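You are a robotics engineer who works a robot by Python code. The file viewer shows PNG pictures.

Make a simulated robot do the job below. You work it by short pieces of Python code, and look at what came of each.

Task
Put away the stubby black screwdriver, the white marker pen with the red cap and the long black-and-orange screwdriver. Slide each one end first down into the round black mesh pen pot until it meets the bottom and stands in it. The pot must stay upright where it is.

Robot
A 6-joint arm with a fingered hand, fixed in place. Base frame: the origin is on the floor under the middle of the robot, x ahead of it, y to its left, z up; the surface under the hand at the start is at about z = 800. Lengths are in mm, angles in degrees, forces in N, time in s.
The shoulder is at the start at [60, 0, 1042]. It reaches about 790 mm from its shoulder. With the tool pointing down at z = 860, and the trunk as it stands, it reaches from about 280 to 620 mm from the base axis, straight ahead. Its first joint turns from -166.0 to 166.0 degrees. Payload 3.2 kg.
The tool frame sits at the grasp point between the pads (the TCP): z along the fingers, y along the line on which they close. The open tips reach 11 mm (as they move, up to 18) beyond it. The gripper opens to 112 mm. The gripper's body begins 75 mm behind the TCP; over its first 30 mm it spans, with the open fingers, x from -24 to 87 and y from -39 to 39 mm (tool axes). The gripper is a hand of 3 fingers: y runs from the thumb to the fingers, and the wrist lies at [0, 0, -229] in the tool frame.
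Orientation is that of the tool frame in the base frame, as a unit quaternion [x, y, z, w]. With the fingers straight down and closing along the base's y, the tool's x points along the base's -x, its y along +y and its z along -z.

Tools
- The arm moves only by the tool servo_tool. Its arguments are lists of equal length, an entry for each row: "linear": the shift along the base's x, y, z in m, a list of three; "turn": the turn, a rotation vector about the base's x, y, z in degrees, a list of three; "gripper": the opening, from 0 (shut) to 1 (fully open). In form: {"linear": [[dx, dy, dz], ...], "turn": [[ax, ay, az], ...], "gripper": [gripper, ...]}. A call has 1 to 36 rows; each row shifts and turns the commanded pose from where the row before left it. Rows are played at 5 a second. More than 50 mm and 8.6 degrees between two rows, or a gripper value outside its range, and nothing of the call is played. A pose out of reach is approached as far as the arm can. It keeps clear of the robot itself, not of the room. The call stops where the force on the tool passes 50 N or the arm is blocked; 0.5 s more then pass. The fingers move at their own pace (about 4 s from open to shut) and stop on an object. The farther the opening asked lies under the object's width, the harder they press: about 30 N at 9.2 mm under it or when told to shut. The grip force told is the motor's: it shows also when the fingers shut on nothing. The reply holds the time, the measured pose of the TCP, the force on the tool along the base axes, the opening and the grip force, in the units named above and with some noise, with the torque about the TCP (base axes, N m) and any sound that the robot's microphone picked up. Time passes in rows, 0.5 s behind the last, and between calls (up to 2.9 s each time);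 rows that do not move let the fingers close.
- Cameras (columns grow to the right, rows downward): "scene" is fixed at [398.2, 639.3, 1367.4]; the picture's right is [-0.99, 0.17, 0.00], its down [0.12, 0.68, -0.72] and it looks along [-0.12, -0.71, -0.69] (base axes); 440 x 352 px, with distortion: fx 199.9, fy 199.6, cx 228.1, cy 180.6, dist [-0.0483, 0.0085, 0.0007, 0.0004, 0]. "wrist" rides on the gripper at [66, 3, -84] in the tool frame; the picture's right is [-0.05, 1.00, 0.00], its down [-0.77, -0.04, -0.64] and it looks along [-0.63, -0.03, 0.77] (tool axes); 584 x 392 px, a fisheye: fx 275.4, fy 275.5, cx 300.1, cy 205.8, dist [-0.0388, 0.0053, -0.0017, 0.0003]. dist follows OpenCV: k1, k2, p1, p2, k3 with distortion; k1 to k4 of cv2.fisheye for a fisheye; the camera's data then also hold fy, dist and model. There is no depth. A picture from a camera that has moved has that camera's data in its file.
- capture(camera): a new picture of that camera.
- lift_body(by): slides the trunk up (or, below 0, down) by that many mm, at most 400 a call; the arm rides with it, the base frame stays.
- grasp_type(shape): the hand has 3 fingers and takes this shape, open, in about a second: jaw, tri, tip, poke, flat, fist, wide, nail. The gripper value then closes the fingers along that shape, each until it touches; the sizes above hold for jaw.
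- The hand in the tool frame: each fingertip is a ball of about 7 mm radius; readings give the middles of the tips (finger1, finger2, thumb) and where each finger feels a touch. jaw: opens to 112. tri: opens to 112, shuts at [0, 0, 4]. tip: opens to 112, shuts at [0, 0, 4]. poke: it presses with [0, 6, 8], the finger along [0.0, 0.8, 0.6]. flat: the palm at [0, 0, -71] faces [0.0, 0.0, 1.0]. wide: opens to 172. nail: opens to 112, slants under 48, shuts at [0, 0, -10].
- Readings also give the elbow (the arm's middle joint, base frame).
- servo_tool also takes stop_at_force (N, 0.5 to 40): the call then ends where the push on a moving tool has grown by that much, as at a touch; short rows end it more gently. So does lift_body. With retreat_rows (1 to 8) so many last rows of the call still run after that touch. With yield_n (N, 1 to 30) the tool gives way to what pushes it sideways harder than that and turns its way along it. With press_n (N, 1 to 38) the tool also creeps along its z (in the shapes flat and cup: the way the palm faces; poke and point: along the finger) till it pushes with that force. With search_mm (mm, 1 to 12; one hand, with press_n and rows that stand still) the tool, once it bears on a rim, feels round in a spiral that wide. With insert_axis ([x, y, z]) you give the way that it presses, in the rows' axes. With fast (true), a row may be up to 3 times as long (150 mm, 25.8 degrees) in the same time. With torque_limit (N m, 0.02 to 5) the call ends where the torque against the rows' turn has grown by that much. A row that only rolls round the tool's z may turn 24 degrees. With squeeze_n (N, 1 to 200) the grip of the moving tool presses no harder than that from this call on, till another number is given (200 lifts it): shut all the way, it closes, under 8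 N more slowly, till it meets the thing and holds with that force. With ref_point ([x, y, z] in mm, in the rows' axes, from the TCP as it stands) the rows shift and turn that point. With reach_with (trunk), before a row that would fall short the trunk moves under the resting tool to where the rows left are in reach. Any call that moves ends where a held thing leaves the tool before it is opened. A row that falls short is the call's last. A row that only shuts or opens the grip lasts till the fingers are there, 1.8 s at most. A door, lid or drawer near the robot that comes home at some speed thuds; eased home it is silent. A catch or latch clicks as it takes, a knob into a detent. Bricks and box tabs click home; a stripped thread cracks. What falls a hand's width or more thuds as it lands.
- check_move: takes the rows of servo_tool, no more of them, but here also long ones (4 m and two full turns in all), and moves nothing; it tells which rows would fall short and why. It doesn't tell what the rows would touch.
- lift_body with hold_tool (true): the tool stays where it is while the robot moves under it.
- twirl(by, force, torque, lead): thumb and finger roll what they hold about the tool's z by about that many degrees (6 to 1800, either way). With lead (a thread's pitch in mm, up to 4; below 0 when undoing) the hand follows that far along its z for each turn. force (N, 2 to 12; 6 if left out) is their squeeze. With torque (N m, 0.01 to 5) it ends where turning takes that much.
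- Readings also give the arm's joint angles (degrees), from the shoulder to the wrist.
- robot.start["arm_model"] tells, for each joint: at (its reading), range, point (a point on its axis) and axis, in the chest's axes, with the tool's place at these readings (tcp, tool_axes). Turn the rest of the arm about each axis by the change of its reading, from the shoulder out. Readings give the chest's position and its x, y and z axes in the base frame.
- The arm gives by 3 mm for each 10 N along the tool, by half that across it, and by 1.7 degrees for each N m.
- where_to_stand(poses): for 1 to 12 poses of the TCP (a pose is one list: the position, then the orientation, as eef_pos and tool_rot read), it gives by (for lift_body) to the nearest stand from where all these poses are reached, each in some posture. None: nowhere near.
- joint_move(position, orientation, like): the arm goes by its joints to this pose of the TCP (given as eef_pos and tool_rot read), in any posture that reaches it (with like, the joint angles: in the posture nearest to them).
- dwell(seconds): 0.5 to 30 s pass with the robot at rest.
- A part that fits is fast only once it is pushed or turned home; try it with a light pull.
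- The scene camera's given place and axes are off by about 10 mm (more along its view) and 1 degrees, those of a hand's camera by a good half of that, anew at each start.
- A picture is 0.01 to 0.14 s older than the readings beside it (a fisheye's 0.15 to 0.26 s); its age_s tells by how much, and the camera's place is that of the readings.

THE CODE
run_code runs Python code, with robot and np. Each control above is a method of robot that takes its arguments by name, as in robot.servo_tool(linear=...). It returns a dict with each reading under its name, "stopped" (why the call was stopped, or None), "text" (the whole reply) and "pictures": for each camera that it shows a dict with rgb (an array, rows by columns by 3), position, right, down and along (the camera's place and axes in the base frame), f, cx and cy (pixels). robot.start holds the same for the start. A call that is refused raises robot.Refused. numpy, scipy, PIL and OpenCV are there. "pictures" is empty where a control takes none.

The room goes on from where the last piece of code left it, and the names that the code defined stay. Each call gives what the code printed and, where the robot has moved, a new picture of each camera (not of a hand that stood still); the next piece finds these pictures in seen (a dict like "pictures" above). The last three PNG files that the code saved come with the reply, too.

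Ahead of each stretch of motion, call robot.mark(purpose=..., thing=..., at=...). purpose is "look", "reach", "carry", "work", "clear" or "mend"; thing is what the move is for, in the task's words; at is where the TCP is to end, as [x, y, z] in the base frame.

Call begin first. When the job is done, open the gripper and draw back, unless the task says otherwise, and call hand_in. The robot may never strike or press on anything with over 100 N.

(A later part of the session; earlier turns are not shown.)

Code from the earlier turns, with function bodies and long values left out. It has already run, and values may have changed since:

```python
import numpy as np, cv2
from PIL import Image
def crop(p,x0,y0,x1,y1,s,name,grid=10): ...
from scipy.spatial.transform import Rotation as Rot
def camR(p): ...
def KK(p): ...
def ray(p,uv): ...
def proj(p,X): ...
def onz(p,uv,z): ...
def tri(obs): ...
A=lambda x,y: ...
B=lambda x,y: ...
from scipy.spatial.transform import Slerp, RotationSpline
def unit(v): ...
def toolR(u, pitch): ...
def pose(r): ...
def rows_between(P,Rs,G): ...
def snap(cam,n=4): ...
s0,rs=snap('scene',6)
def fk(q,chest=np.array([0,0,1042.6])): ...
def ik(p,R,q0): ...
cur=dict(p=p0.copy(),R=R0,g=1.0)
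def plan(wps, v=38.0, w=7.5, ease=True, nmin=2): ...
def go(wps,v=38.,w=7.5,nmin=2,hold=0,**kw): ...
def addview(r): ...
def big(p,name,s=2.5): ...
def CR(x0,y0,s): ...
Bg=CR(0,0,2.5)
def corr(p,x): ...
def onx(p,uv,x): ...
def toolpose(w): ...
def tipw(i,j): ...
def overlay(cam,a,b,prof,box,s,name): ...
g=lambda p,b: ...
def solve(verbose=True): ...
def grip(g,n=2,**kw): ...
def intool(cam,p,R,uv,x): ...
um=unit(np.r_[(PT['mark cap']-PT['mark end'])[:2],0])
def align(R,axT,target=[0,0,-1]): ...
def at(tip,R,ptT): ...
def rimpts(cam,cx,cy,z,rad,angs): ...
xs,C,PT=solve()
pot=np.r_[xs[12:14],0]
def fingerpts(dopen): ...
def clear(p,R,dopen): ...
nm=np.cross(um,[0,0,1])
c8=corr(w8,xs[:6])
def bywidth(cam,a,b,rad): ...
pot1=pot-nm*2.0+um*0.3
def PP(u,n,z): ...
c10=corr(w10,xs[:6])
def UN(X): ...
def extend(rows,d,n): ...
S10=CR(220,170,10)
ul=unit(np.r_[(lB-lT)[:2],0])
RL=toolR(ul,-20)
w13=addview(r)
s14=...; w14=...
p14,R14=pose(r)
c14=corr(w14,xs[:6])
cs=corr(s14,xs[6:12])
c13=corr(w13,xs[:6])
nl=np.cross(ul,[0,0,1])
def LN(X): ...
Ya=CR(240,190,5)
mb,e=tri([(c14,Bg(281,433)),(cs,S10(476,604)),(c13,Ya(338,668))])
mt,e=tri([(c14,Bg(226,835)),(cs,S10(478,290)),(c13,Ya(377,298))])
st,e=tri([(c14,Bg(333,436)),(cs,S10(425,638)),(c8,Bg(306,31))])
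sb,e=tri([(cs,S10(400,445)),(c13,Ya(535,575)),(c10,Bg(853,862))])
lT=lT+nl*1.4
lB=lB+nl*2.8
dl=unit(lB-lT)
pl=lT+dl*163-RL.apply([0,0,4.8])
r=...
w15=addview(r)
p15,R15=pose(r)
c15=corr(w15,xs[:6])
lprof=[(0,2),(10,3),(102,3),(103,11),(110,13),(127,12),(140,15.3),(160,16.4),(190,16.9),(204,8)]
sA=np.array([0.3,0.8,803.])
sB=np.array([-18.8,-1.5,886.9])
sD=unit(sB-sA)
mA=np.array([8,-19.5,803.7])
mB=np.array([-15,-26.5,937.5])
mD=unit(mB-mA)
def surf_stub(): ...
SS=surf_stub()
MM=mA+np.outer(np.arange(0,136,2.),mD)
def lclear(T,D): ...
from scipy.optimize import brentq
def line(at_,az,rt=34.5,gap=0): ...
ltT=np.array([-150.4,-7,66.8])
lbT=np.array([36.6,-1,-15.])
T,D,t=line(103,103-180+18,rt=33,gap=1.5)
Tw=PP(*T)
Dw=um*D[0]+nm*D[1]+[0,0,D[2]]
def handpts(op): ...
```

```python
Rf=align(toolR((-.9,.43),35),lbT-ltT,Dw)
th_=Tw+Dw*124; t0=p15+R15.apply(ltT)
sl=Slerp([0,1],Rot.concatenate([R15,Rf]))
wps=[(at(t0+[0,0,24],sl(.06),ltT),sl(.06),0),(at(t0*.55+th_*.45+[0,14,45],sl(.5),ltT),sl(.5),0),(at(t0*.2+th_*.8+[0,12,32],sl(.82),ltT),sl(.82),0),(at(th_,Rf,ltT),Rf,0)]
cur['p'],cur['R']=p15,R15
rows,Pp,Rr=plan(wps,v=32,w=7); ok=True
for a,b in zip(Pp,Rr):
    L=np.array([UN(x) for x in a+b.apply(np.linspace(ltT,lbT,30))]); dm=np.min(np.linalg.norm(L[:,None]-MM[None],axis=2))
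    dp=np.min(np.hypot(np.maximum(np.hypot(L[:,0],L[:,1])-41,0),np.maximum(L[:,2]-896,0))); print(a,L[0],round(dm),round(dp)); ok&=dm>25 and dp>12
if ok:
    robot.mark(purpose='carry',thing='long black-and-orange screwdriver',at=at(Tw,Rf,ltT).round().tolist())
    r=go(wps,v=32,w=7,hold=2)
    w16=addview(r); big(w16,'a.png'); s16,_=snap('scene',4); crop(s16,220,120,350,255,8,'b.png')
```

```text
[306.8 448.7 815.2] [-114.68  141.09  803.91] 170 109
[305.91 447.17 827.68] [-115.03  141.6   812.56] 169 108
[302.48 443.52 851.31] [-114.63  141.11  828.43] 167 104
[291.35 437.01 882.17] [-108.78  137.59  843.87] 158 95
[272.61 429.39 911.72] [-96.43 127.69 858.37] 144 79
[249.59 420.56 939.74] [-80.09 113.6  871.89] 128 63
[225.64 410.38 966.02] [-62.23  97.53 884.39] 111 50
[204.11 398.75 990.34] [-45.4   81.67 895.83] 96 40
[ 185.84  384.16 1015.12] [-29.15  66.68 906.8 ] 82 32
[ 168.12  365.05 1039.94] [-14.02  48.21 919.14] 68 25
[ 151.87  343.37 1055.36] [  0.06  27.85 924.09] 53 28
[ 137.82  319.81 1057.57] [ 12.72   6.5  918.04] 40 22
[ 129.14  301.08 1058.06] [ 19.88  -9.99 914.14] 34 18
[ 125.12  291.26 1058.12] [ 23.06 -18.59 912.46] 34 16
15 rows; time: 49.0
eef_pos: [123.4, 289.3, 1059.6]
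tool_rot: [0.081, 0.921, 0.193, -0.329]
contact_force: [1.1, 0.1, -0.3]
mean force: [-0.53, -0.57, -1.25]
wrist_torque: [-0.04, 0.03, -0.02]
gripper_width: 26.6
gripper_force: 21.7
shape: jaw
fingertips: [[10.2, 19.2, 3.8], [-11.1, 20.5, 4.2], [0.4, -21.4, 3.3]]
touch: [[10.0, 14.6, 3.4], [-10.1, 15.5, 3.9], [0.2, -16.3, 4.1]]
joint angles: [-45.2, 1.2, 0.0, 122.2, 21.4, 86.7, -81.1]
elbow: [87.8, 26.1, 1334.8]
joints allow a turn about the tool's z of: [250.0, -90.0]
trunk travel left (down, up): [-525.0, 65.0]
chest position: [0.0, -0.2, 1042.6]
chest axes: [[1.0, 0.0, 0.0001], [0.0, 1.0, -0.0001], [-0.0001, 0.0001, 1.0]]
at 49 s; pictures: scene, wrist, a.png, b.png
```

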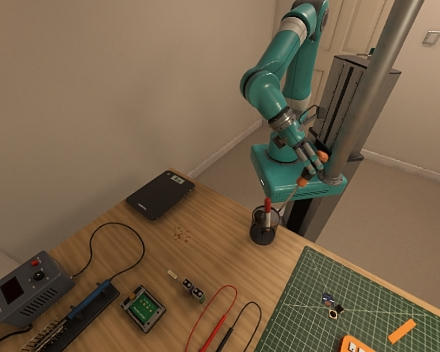

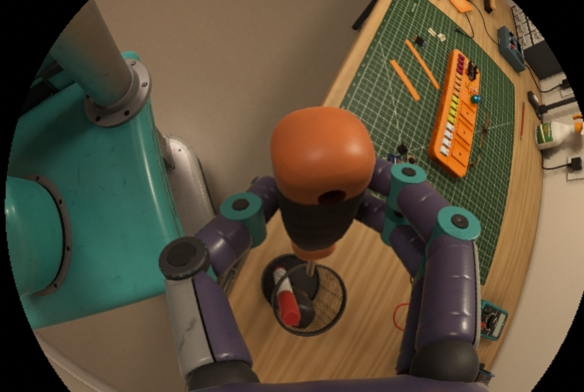

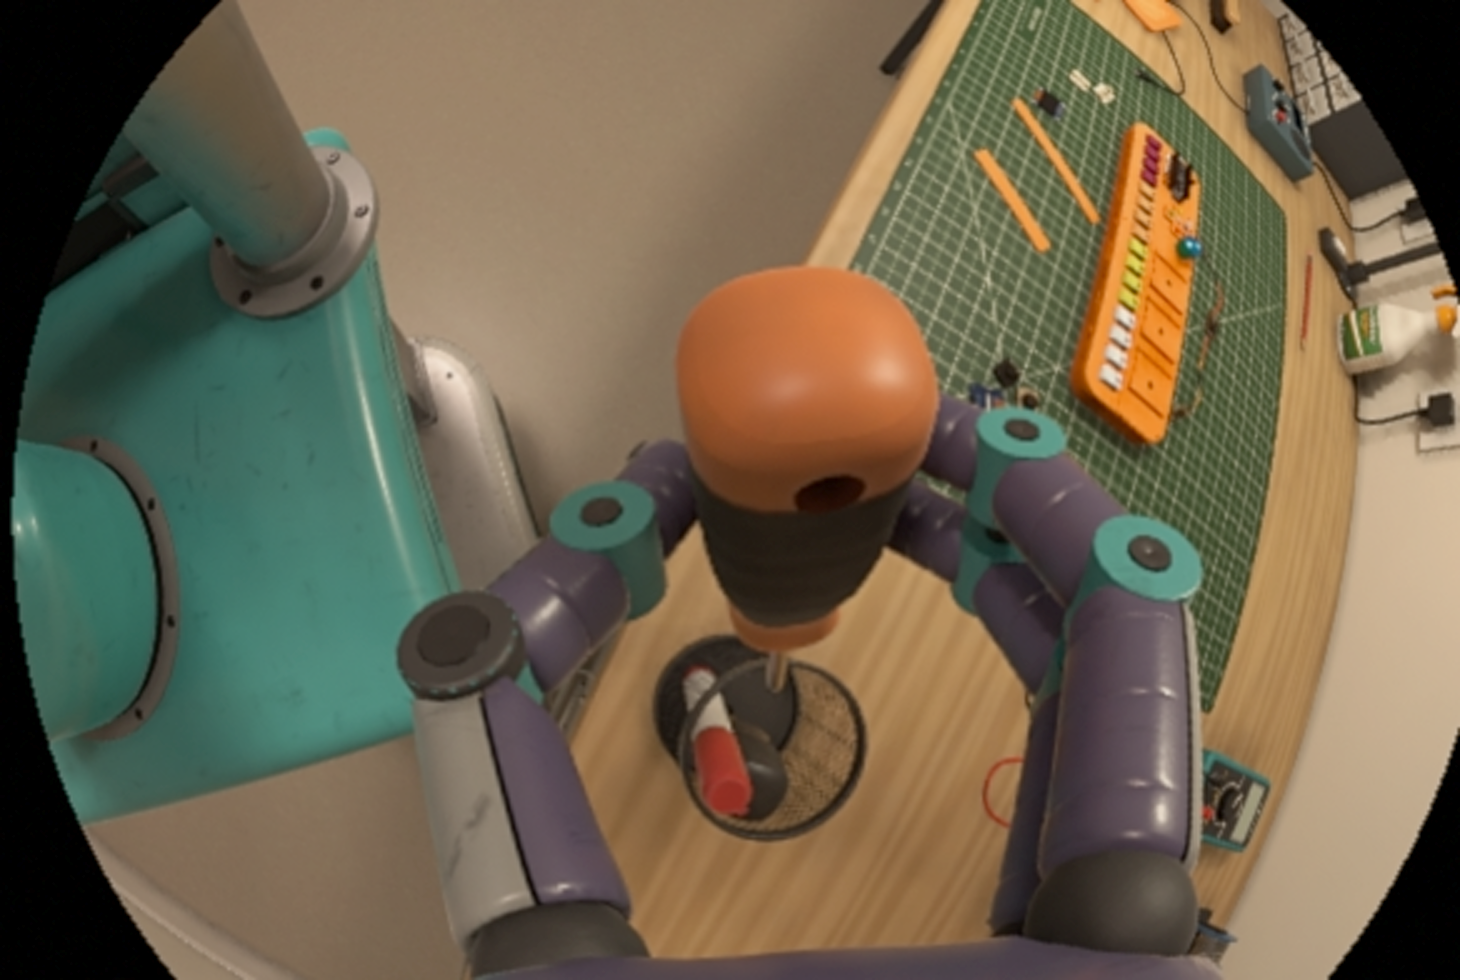

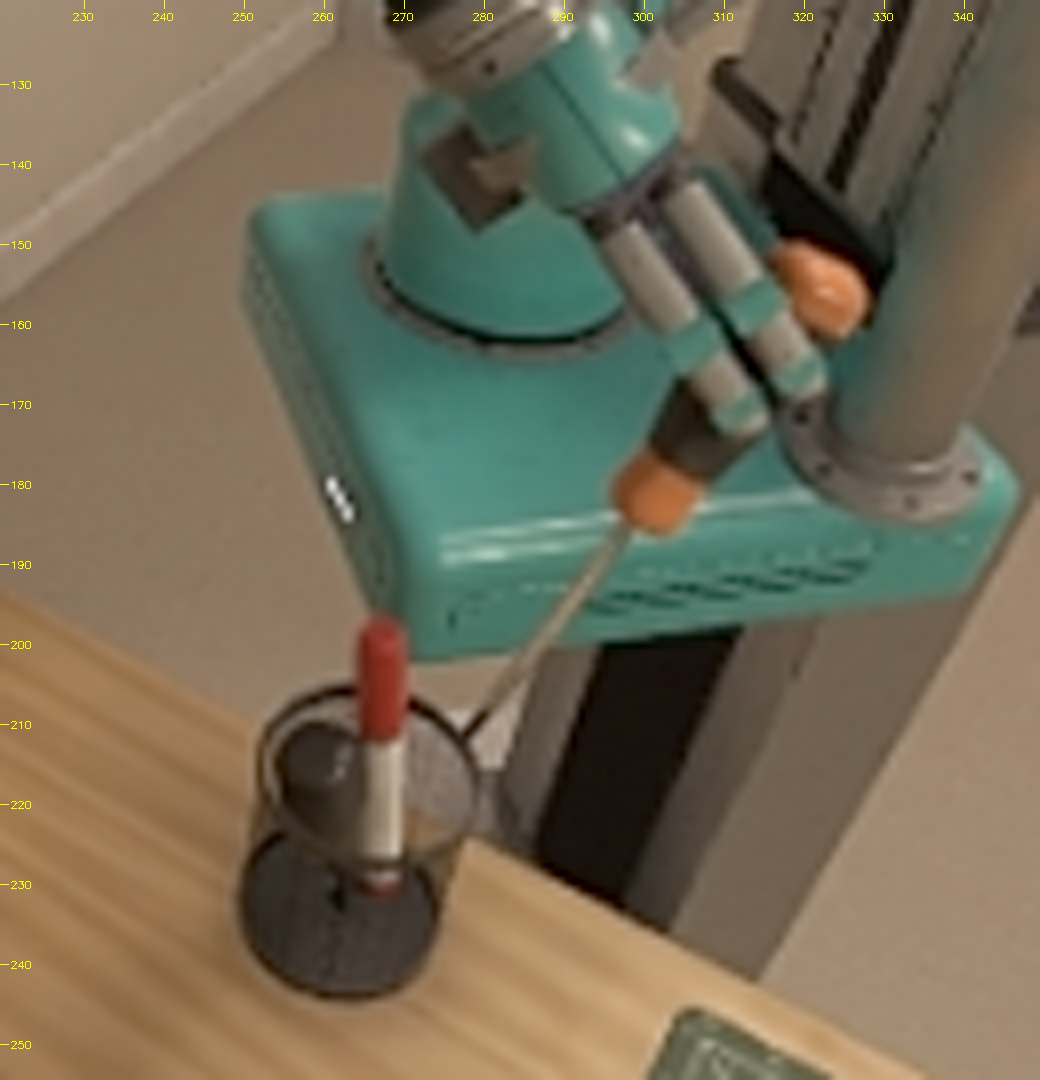

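```python
p16,R16=pose(r); c16=corr(w16,xs[:6]); cs=corr(s16,xs[6:12]); S8=CR(220,120,8); print(R16.inv().apply(w16['position']-p16))
def multi(cam,items,box,s,name):
    x0,y0,x1,y1=box
    im=cv2.resize(cam['rgb'][y0:y1,x0:x1],None,fx=s,fy=s,interpolation=cv2.INTER_CUBIC); im=np.ascontiguousarray((255*(im/255.)**0.65).astype(np.uint8))
    for a,b,prof,col in items:
        d=unit(b-a); e1=unit(np.cross(d,[0.7,0.3,.2])); e2=np.cross(d,e1); th=np.linspace(0,2*np.pi,60)
        for t,rr in prof:
            uv=proj(cam,a+d*t+rr*(np.outer(np.cos(th),e1)+np.outer(np.sin(th),e2)))
            cv2.polylines(im,[((uv-[x0,y0]+.5)*s).astype(np.int32)],True,col,1)
    Image.fromarray(im).save(name)
def items(p,R): return [(pot1+[0,0,800],pot1+[0,0,900],[(3,41),(94.4,39)],(0,255,0)),(p+R.apply(ltT),p+R.apply(lbT),[(0,1),(50,3),(108,13),(127,12),(192,16.9)],(0,255,255))]
multi(c16,items(p16,R16),(250,225,360,345),9,'a.png'); multi(cs,items(p16,R16),(240,140,340,255),9,'b.png')
X,e=tri([(c16,Bg(774,690)),(cs,S8(463,740))]);print('tip',UN(X),e,R16.inv().apply(X-p16))
X,e=tri([(c16,Bg(806,375)),(cs,S8(815,296))]);print('butt',UN(X),e,R16.inv().apply(X-p16))
```

```text
[ 65.33   4.24 -83.48]
tip [ 26.13 -19.16 912.08] [0.38024154301510926, 0.38024154301509067] [-150.72   -5.48   70.28]
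butt [  72.69  -97.24 1082.45] [0.5632415862765813, 0.5632415862766272] [25.41  2.06 -8.52]
at 49 s; pictures: a.png, b.png
```

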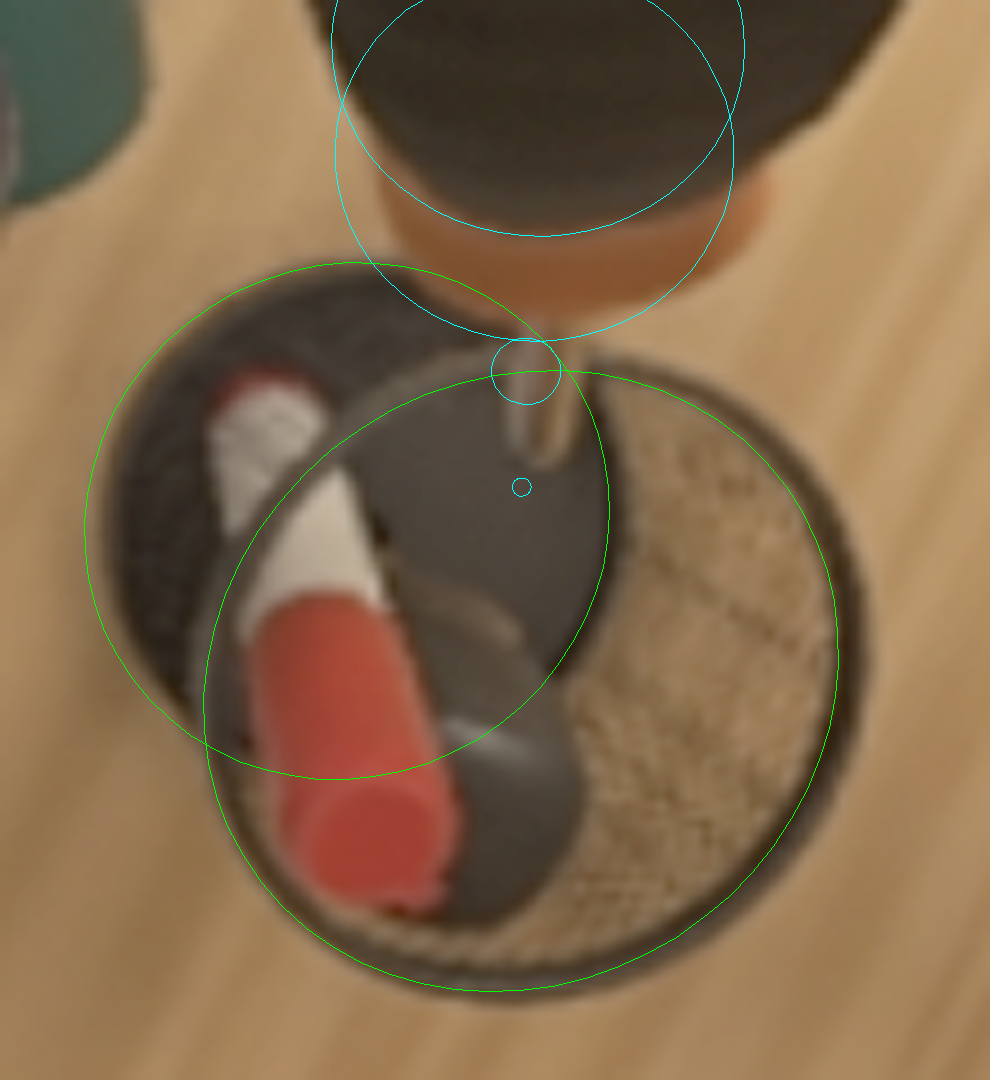

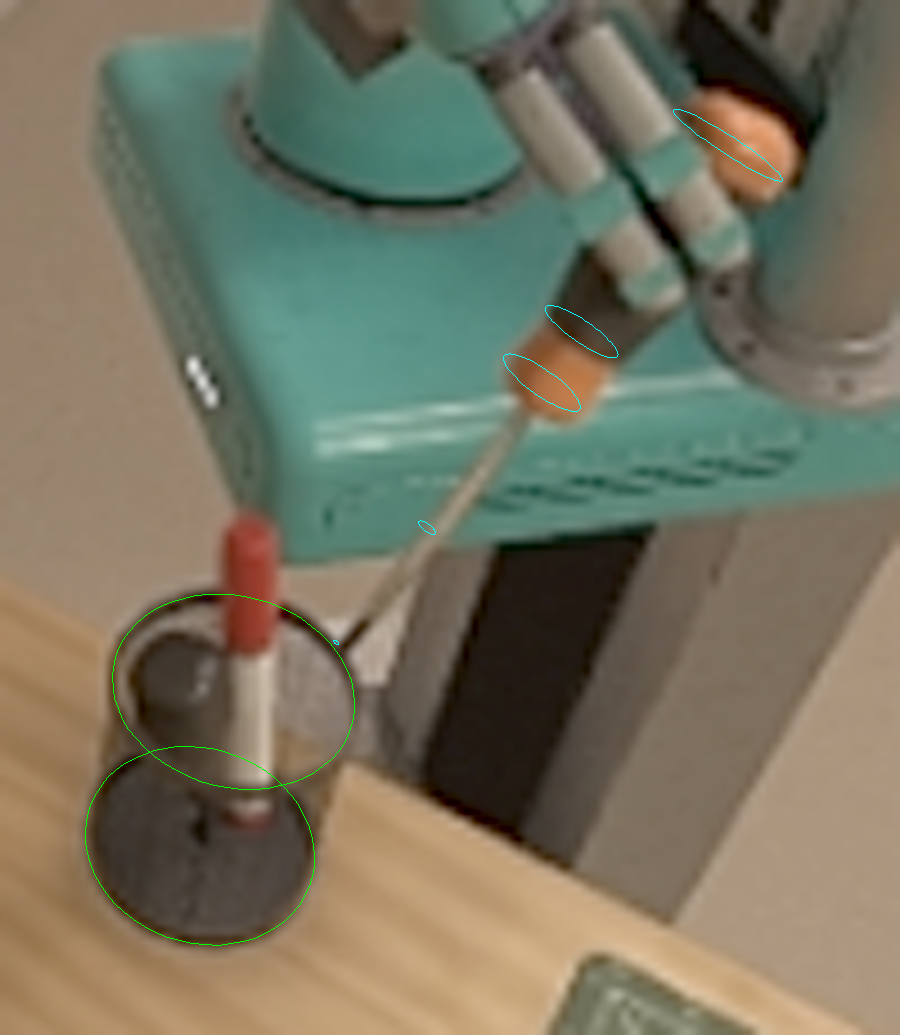

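```python
ltT=np.array([-150.3,-5.8,69.8]);lbT=np.array([37.2,.5,-13.6])
Rf=align(R16,lbT-ltT,Dw); Tw2=Tw+[0.3,1.2,0]
cur['p']=(cur['p']+p16)/2; cur['R']=R16
wps=[(at(Tw2+Dw*105,Rf,ltT),Rf,0),(at(Tw2+Dw*7,Rf,ltT),Rf,0)]
rows,Pp,Rr=plan(wps,v=11); extend(rows,-Dw*1.2,11)
c=robot.check_move(**rows);print(c['text'])
if 'every row' in c['text']:
    robot.mark(purpose='carry',thing='long black-and-orange screwdriver',at=at(Tw2,Rf,ltT).round().tolist())
    r=robot.servo_tool(**rows,stop_at_force=4);print(len(rows['linear']),r['text'])
    p17,R17=pose(r); cur['p'],cur['R']=p17,R17; print(UN(p17+R17.apply(ltT)))
    w17=addview(r); s17,_=snap('scene',4); c17=corr(w17,xs[:6]); cs=corr(s17,xs[6:12])
    multi(c17,items(p17,R17),(215,200,385,375),6,'a.png'); multi(cs,items(p17,R17),(240,170,320,255),11,'b.png'); crop(w17,215,200,385,375,6,'c.png')
```

```text
every row is in reach
fingertips at the last pose, as now bent (base frame): [[181.0, 323.0, 955.0], [197.0, 323.0, 943.0], [179.0, 286.0, 938.0]]
22 time: 56.2
eef_pos: [186.3, 303.7, 946.9]
tool_rot: [0.081, 0.923, 0.187, -0.326]
contact_force: [-2.5, -0.2, 1.7]
wrist_torque: [0.07, -0.03, 0.07]
gripper_width: 26.7
gripper_force: 22.5
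shape: jaw
fingertips: [[10.2, 19.2, 3.8], [-11.1, 20.5, 4.2], [0.4, -21.4, 3.3]]
touch: [[10.4, 14.8, 4.3], [-10.1, 16.3, 3.8], [0.4, -16.9, 4.0]]
joint angles: [-39.6, 23.6, 0.0, 119.7, 28.9, 73.5, -94.7]
elbow: [175.2, 92.8, 1300.0]
joints allow a turn about the tool's z of: [260.0, -70.0]
trunk travel left (down, up): [-525.0, 65.0]
chest position: [-0.2, -0.3, 1042.6]
chest axes: [[1.0, 0.0001, 0.0003], [-0.0001, 1.0, 0.0], [-0.0003, 0.0, 1.0]]
[ -9.56  34.86 800.1 ]
at 56 s; pictures: scene, wrist, a.png, b.png, c.png
```

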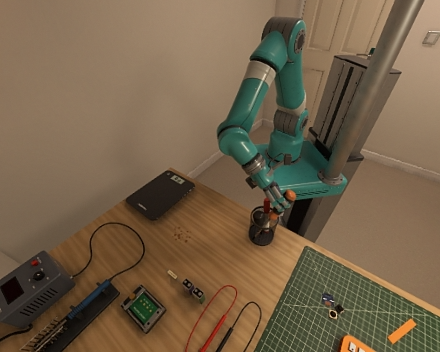

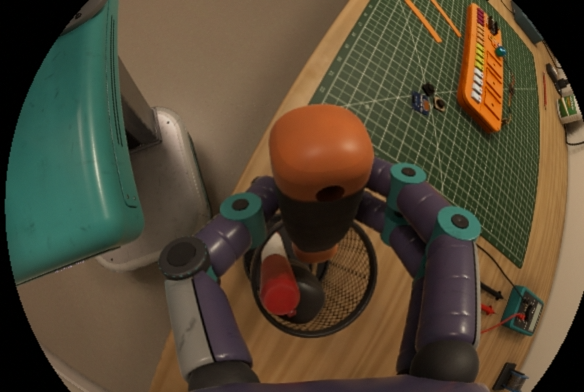

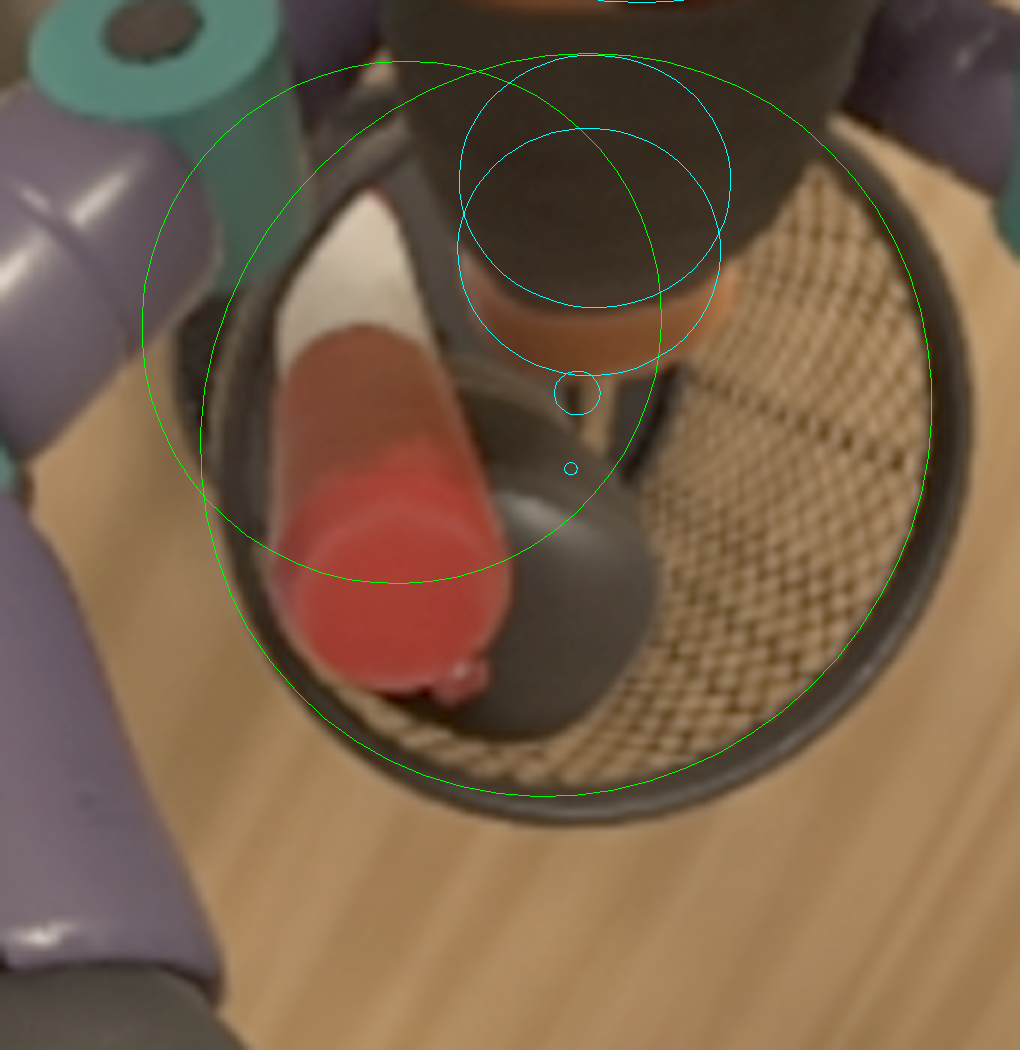

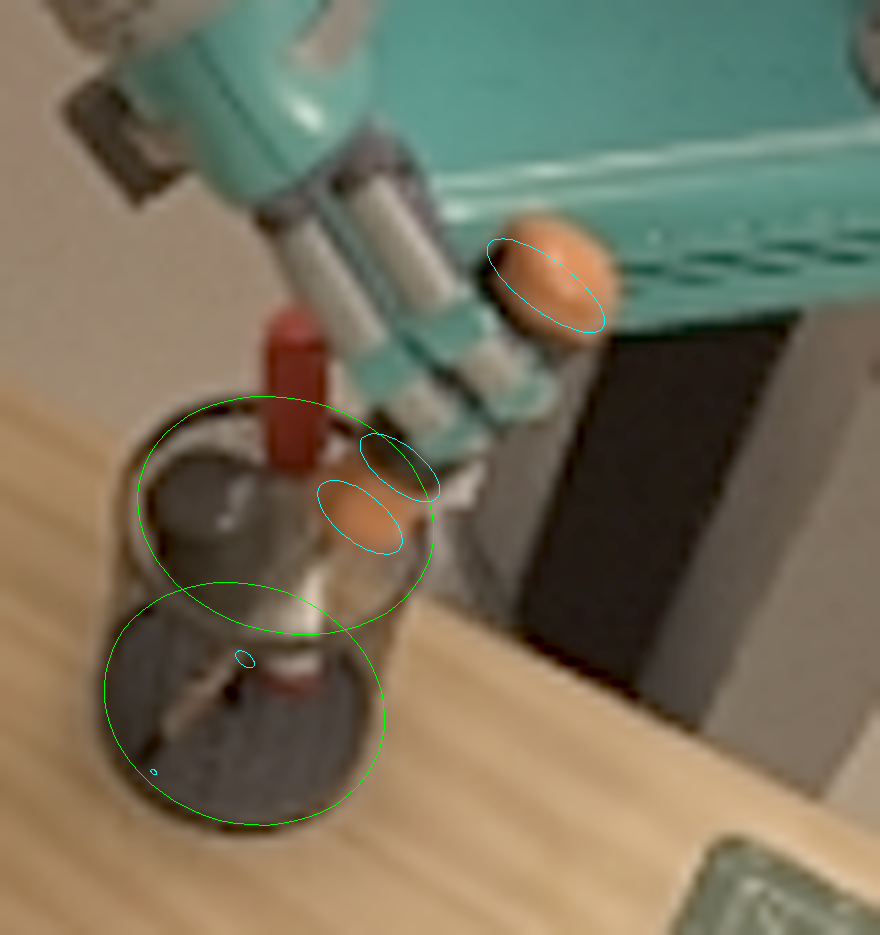

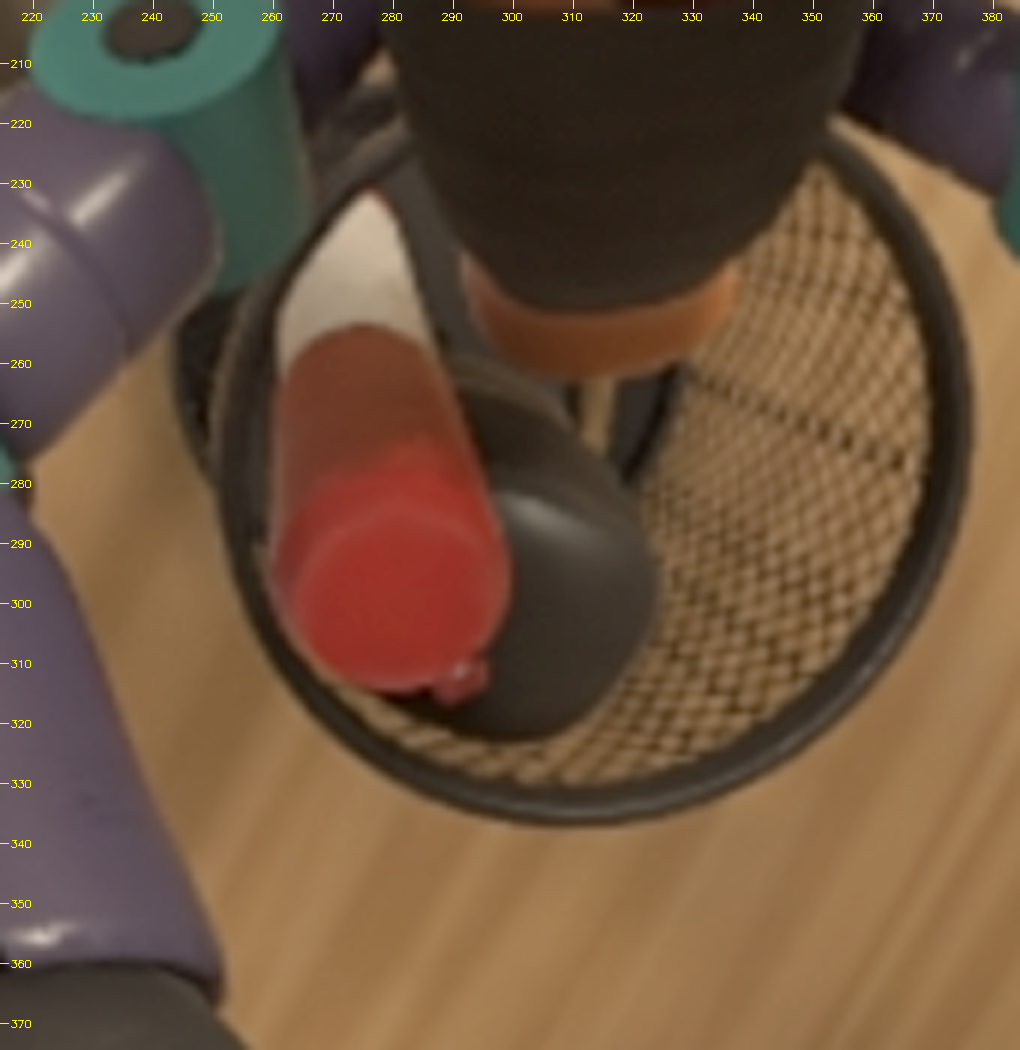

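```python
back=p17-R17.apply([0,0,60])
robot.mark(purpose='clear',thing='long black-and-orange screwdriver',at=(back+[0,0,50]).round().tolist())
r=robot.servo_tool(linear=[[0,0,0]]*3,turn=[[0,0,0]]*3,gripper=[0.31,0.38,0.48]);print(r['text']);cur['g']=0.48
p18,R18=pose(r)
w18=addview(r); s18,_=snap('scene',4); crop(w18,200,80,440,370,4,'a.png'); crop(s18,240,170,320,255,11,'b.png')
```

```text
time: 58.3
eef_pos: [186.6, 303.7, 946.4]
tool_rot: [0.082, 0.923, 0.187, -0.326]
contact_force: [-0.3, -0.6, 0.3]
mean force: [-0.18, 0.0, 0.58]
wrist_torque: [0.0, 0.01, 0.01]
gripper_width: 53.1
gripper_force: 0.1
shape: jaw
fingertips: [[9.8, 32.7, 4.4], [-10.4, 32.7, 4.9], [0.5, -33.9, 5.0]]
joint angles: [-39.6, 23.7, 0.0, 119.7, 28.8, 73.5, -94.7]
elbow: [175.2, 92.8, 1300.0]
joints allow a turn about the tool's z of: [260.0, -70.0]
trunk travel left (down, up): [-525.0, 65.0]
chest position: [0.1, -0.2, 1042.6]
chest axes: [[1.0, 0.0, 0.0], [0.0, 1.0, -0.0001], [0.0, 0.0001, 1.0]]
at 58 s; pictures: scene, wrist, a.png, b.png
```

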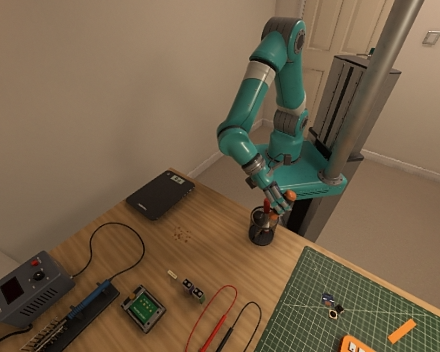

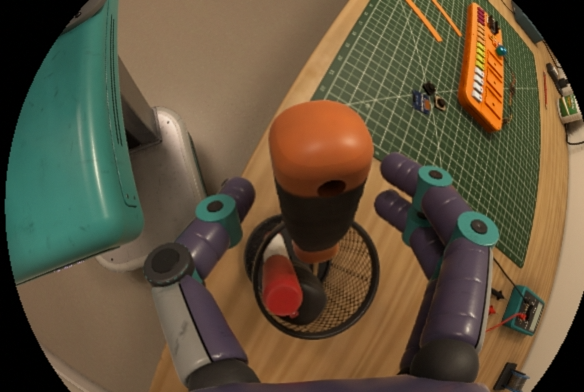

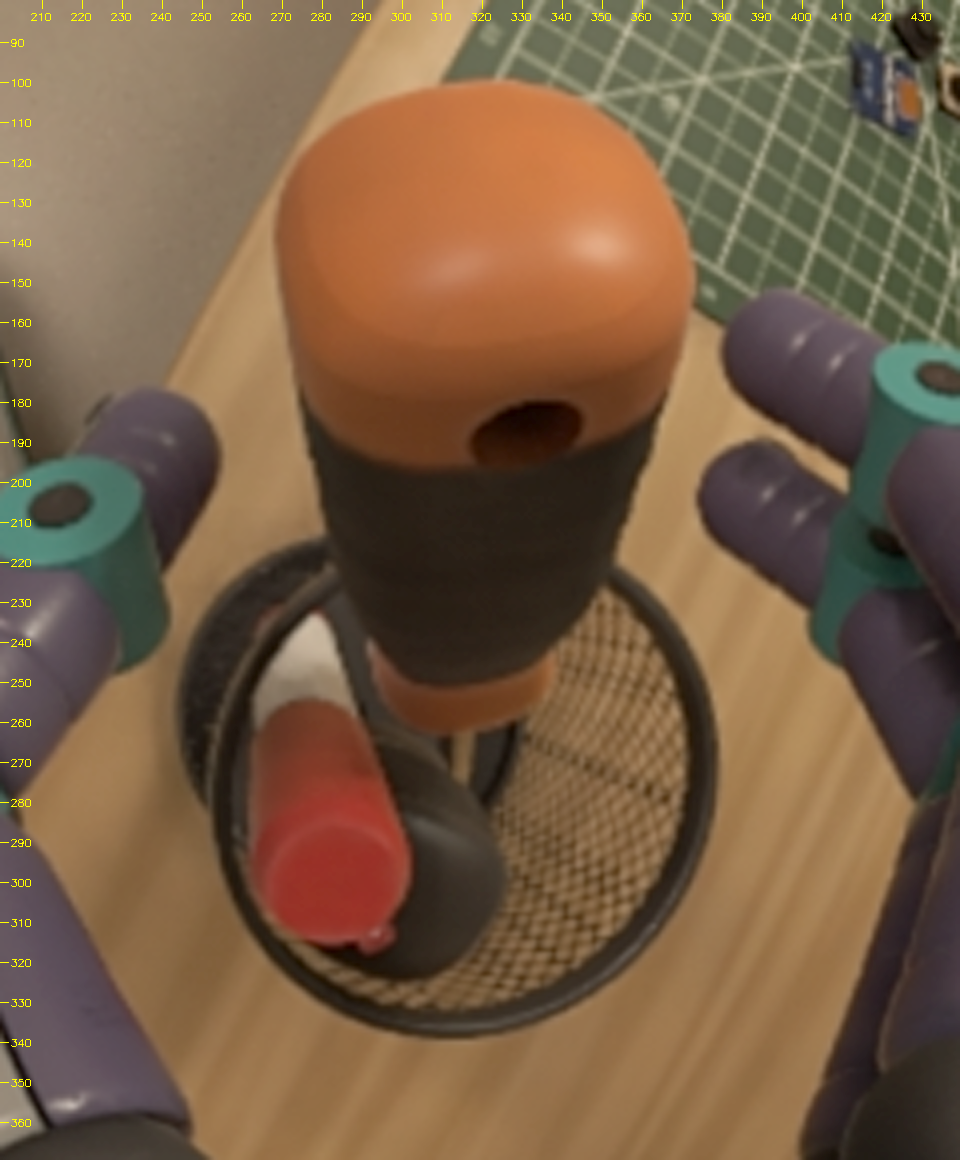

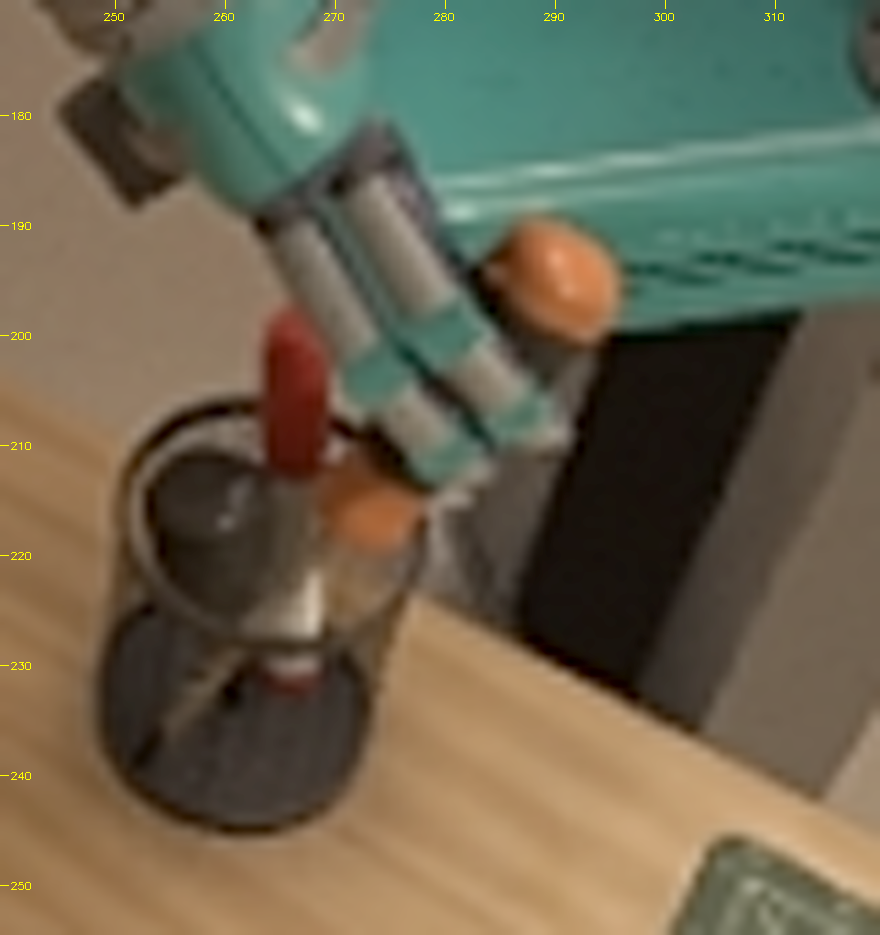

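```python
end=p17-R17.apply([0,0,150])
robot.mark(purpose='clear',thing='long black-and-orange screwdriver',at=end.round().tolist())
r=go([(back,R17,0.55),(end,R17,1.0)],v=24,hold=3)
p19,R19=pose(r)
w19=addview(r); s19,_=snap('scene',8); c19=corr(w19,xs[:6]); cs=corr(s19,xs[6:12])
crop(w19,240,30,380,220,6,'a.png'); crop(s19,235,180,310,255,13,'b.png')
```

```text
11 rows; time: 60.5
eef_pos: [271.5, 242.8, 1052.6]
tool_rot: [0.082, 0.923, 0.187, -0.326]
contact_force: [0.5, 0.5, -1.0]
mean force: [0.13, 0.04, 0.03]
wrist_torque: [-0.04, -0.03, 0.0]
gripper_width: 112.0
gripper_force: 0.0
shape: jaw
fingertips: [[10.7, 62.9, 3.2], [-9.9, 63.5, 3.4], [-0.1, -64.5, 2.7]]
joint angles: [-24.0, 19.1, 0.0, 99.2, 2.2, 107.7, -100.1]
elbow: [180.2, 51.5, 1310.2]
joints allow a turn about the tool's z of: [270.0, -70.0]
trunk travel left (down, up): [-525.0, 65.0]
chest position: [0.1, -0.2, 1042.6]
chest axes: [[1.0, 0.0, 0.0], [0.0, 1.0, -0.0001], [0.0, 0.0001, 1.0]]
at 61 s; pictures: scene, wrist, a.png, b.png
```

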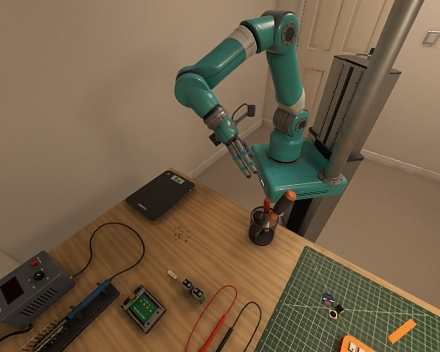

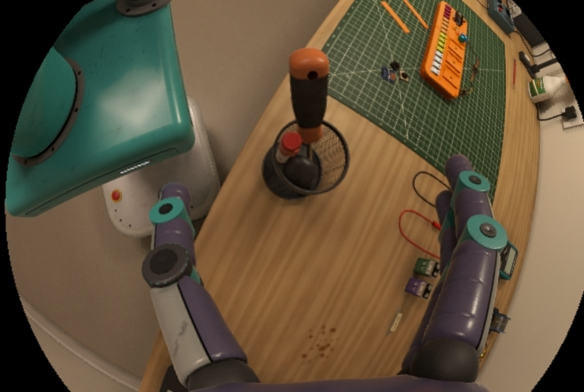

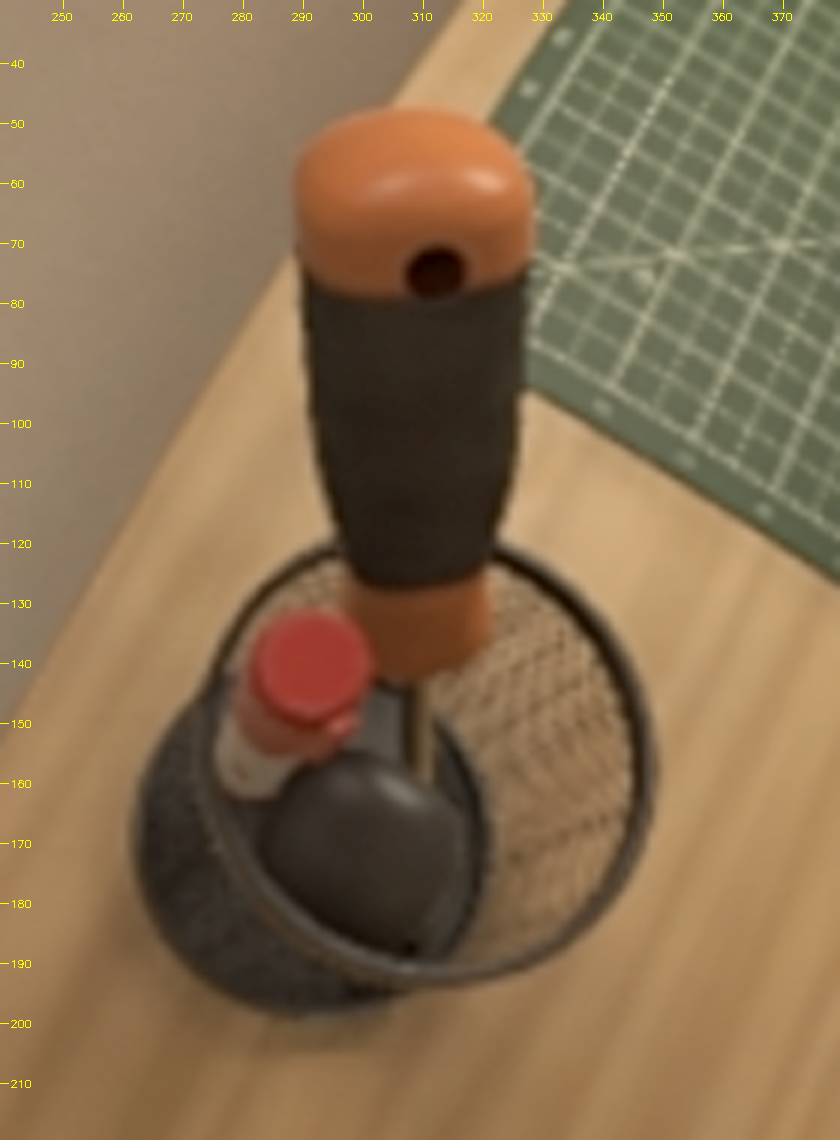

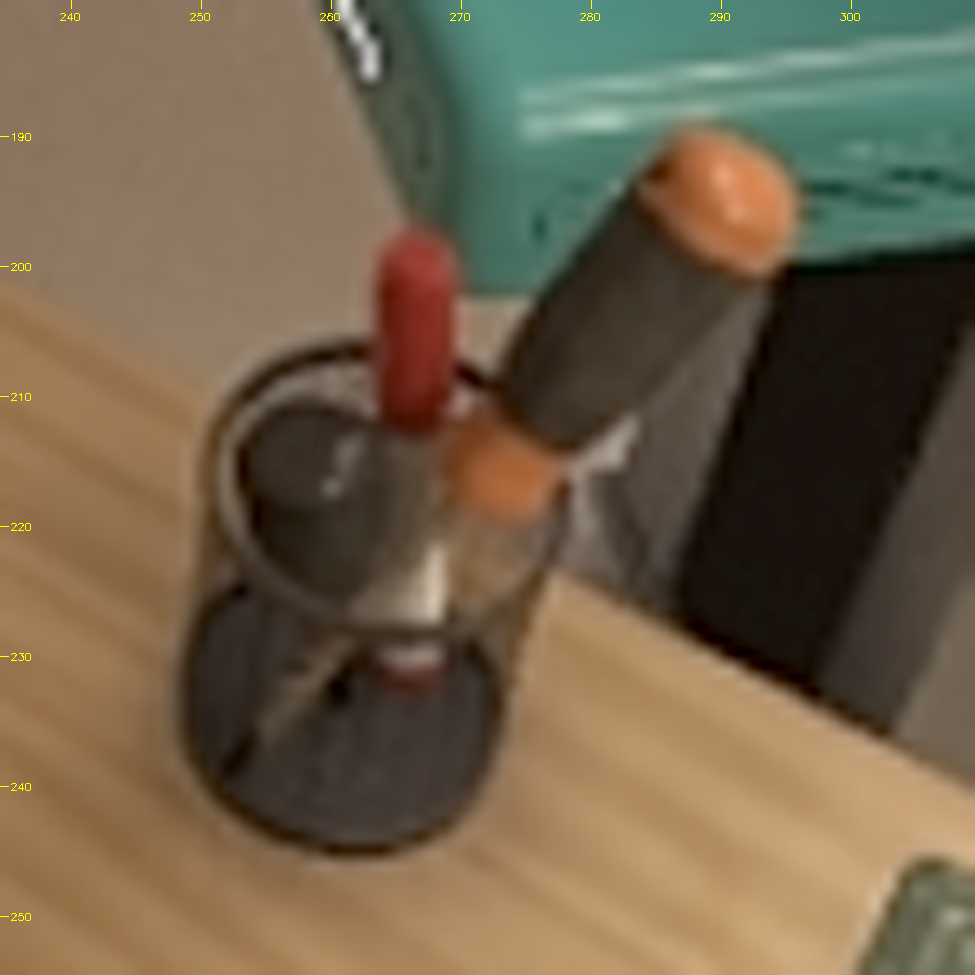

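```python
Za=CR(240,30,6);Zb=CR(235,180,13)
tp,e=tri([(c19,Za(411,956)),(cs,Zb(222,780))]);print('long tip',tp,e)
bt,e=tri([(c19,Za(414,200)),(cs,Zb(720,203))]);print('long butt',bt,e,np.linalg.norm(bt-tp),np.degrees(np.arccos(unit(bt-tp)[2])))
h,e=tri([(c19,Za(436,270)),(cs,Zb(657,178)),(corr(w18,xs[:6]),CR(200,80,4)(527,430))]);print('hole',h,e,'tip z from hole',h[2]-192.6*np.cos(np.radians(29.5))-14.5*np.sin(np.radians(29.5)))
m,e=tri([(c19,Za(311,663)),(cs,Zb(417,255))]);print('marker top',m,e)
s,e=tri([(c19,Za(368,850)),(cs,Zb(308,462))]);print('stub top',s,e)
pr,e=tri([(c19,Za(428,760)),(cs,Zb(388,490))]);print('rim',pr,e,'start',pot)
r=robot.dwell(seconds=3); w20,_=snap('wrist',4); s20,_=snap('scene',6)
for b in [(285,40,335,130),(265,120,355,200)]: print(cv2.phaseCorrelate(g(w19,b),g(w20,b),cv2.createHanningWindow((b[2]-b[0],b[3]-b[1]),cv2.CV_32F)))
Image.fromarray(cv2.resize(np.hstack([s0['rgb'][160:,60:340],s20['rgb'][160:,60:340]]),None,fx=2.8,fy=2.8,interpolation=cv2.INTER_CUBIC)).save('a.png'); crop(w20,240,30,380,220,6,'b.png')
```

```text
long tip [266.53 321.17 801.27] [0.7402355495758626, 0.7402355495757927]
long butt [170.13 301.71 969.99] [0.10080912807209176, 0.10080912807214006] 195.29458910438424 30.23686625644612
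hole [183.79 298.11 975.84] [0.62440747349557, 0.27865807230927814, 0.5342874087346339] tip z from hole 801.0682512051494
marker top [223.63 277.5  936.71] [0.05196166042330968, 0.05196166042330212]
stub top [247.24 292.59 886.65] [0.03868176837146796, 0.038681768371410845]
rim [234.48 306.61 891.67] [1.3264688549605315, 1.3264688549605796] start [231.25 305.62   0.  ]
((0.07386720544342751, 0.3107082439379383), 0.9642220825619168)
((-0.024628802337844036, 0.4139666917247027), 1.0208432873090107)
at 64 s; pictures: scene, wrist, a.png, b.png
```

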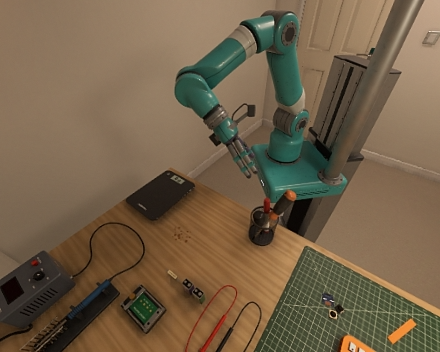

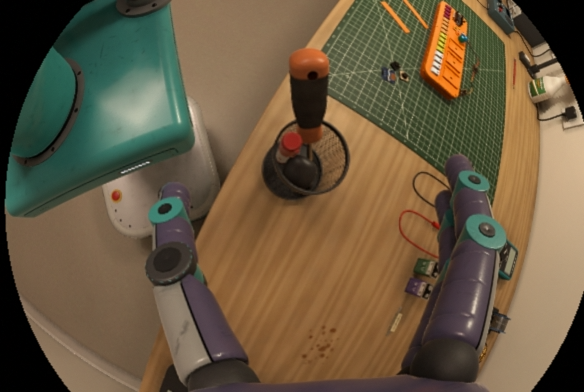

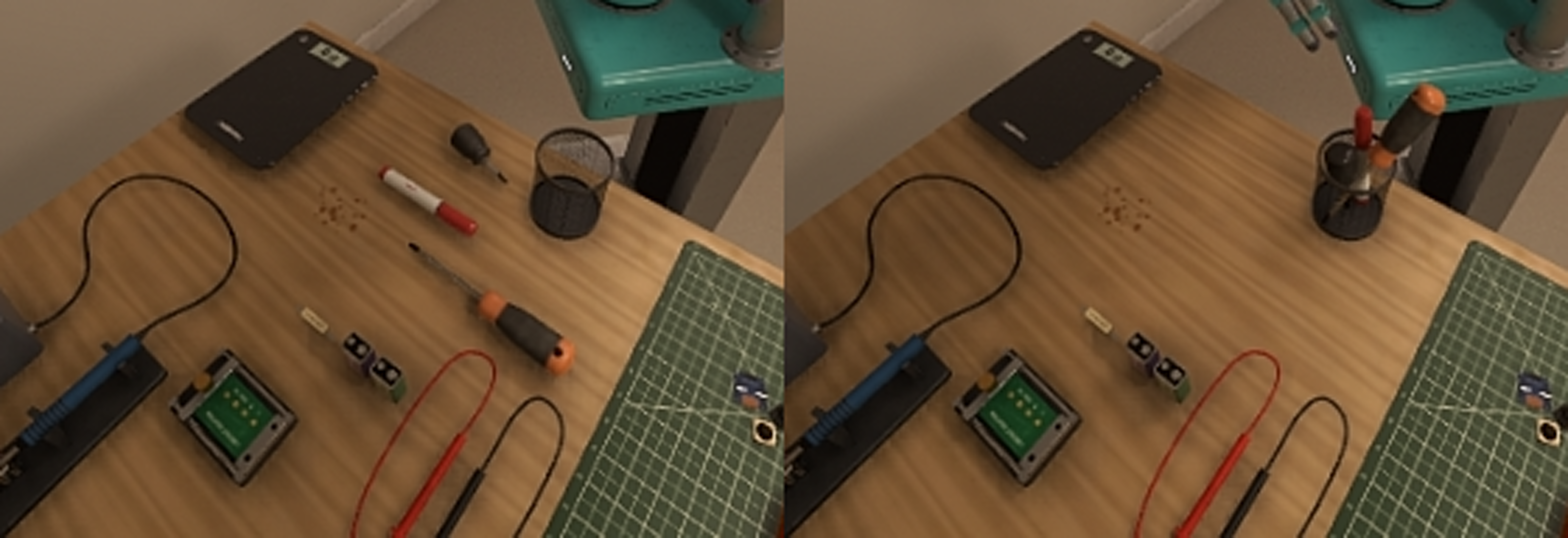

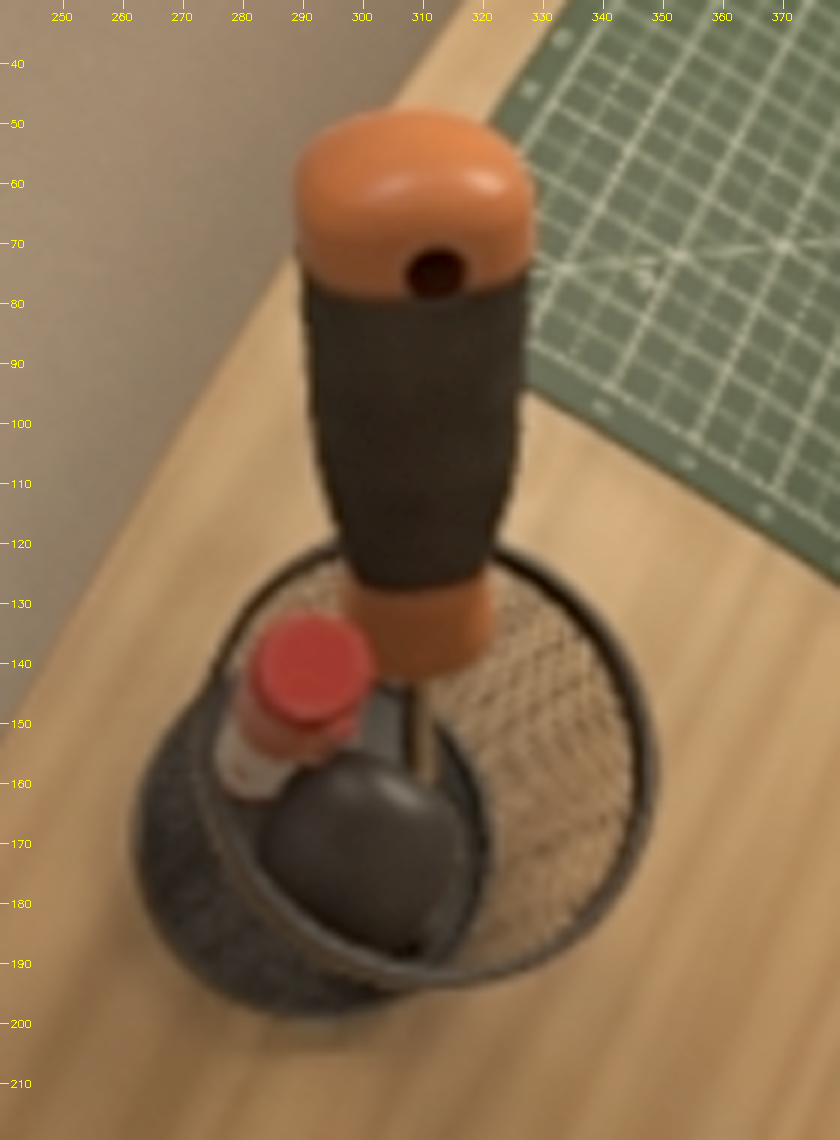

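Request:
hand_in()

```text
Handed in.
```

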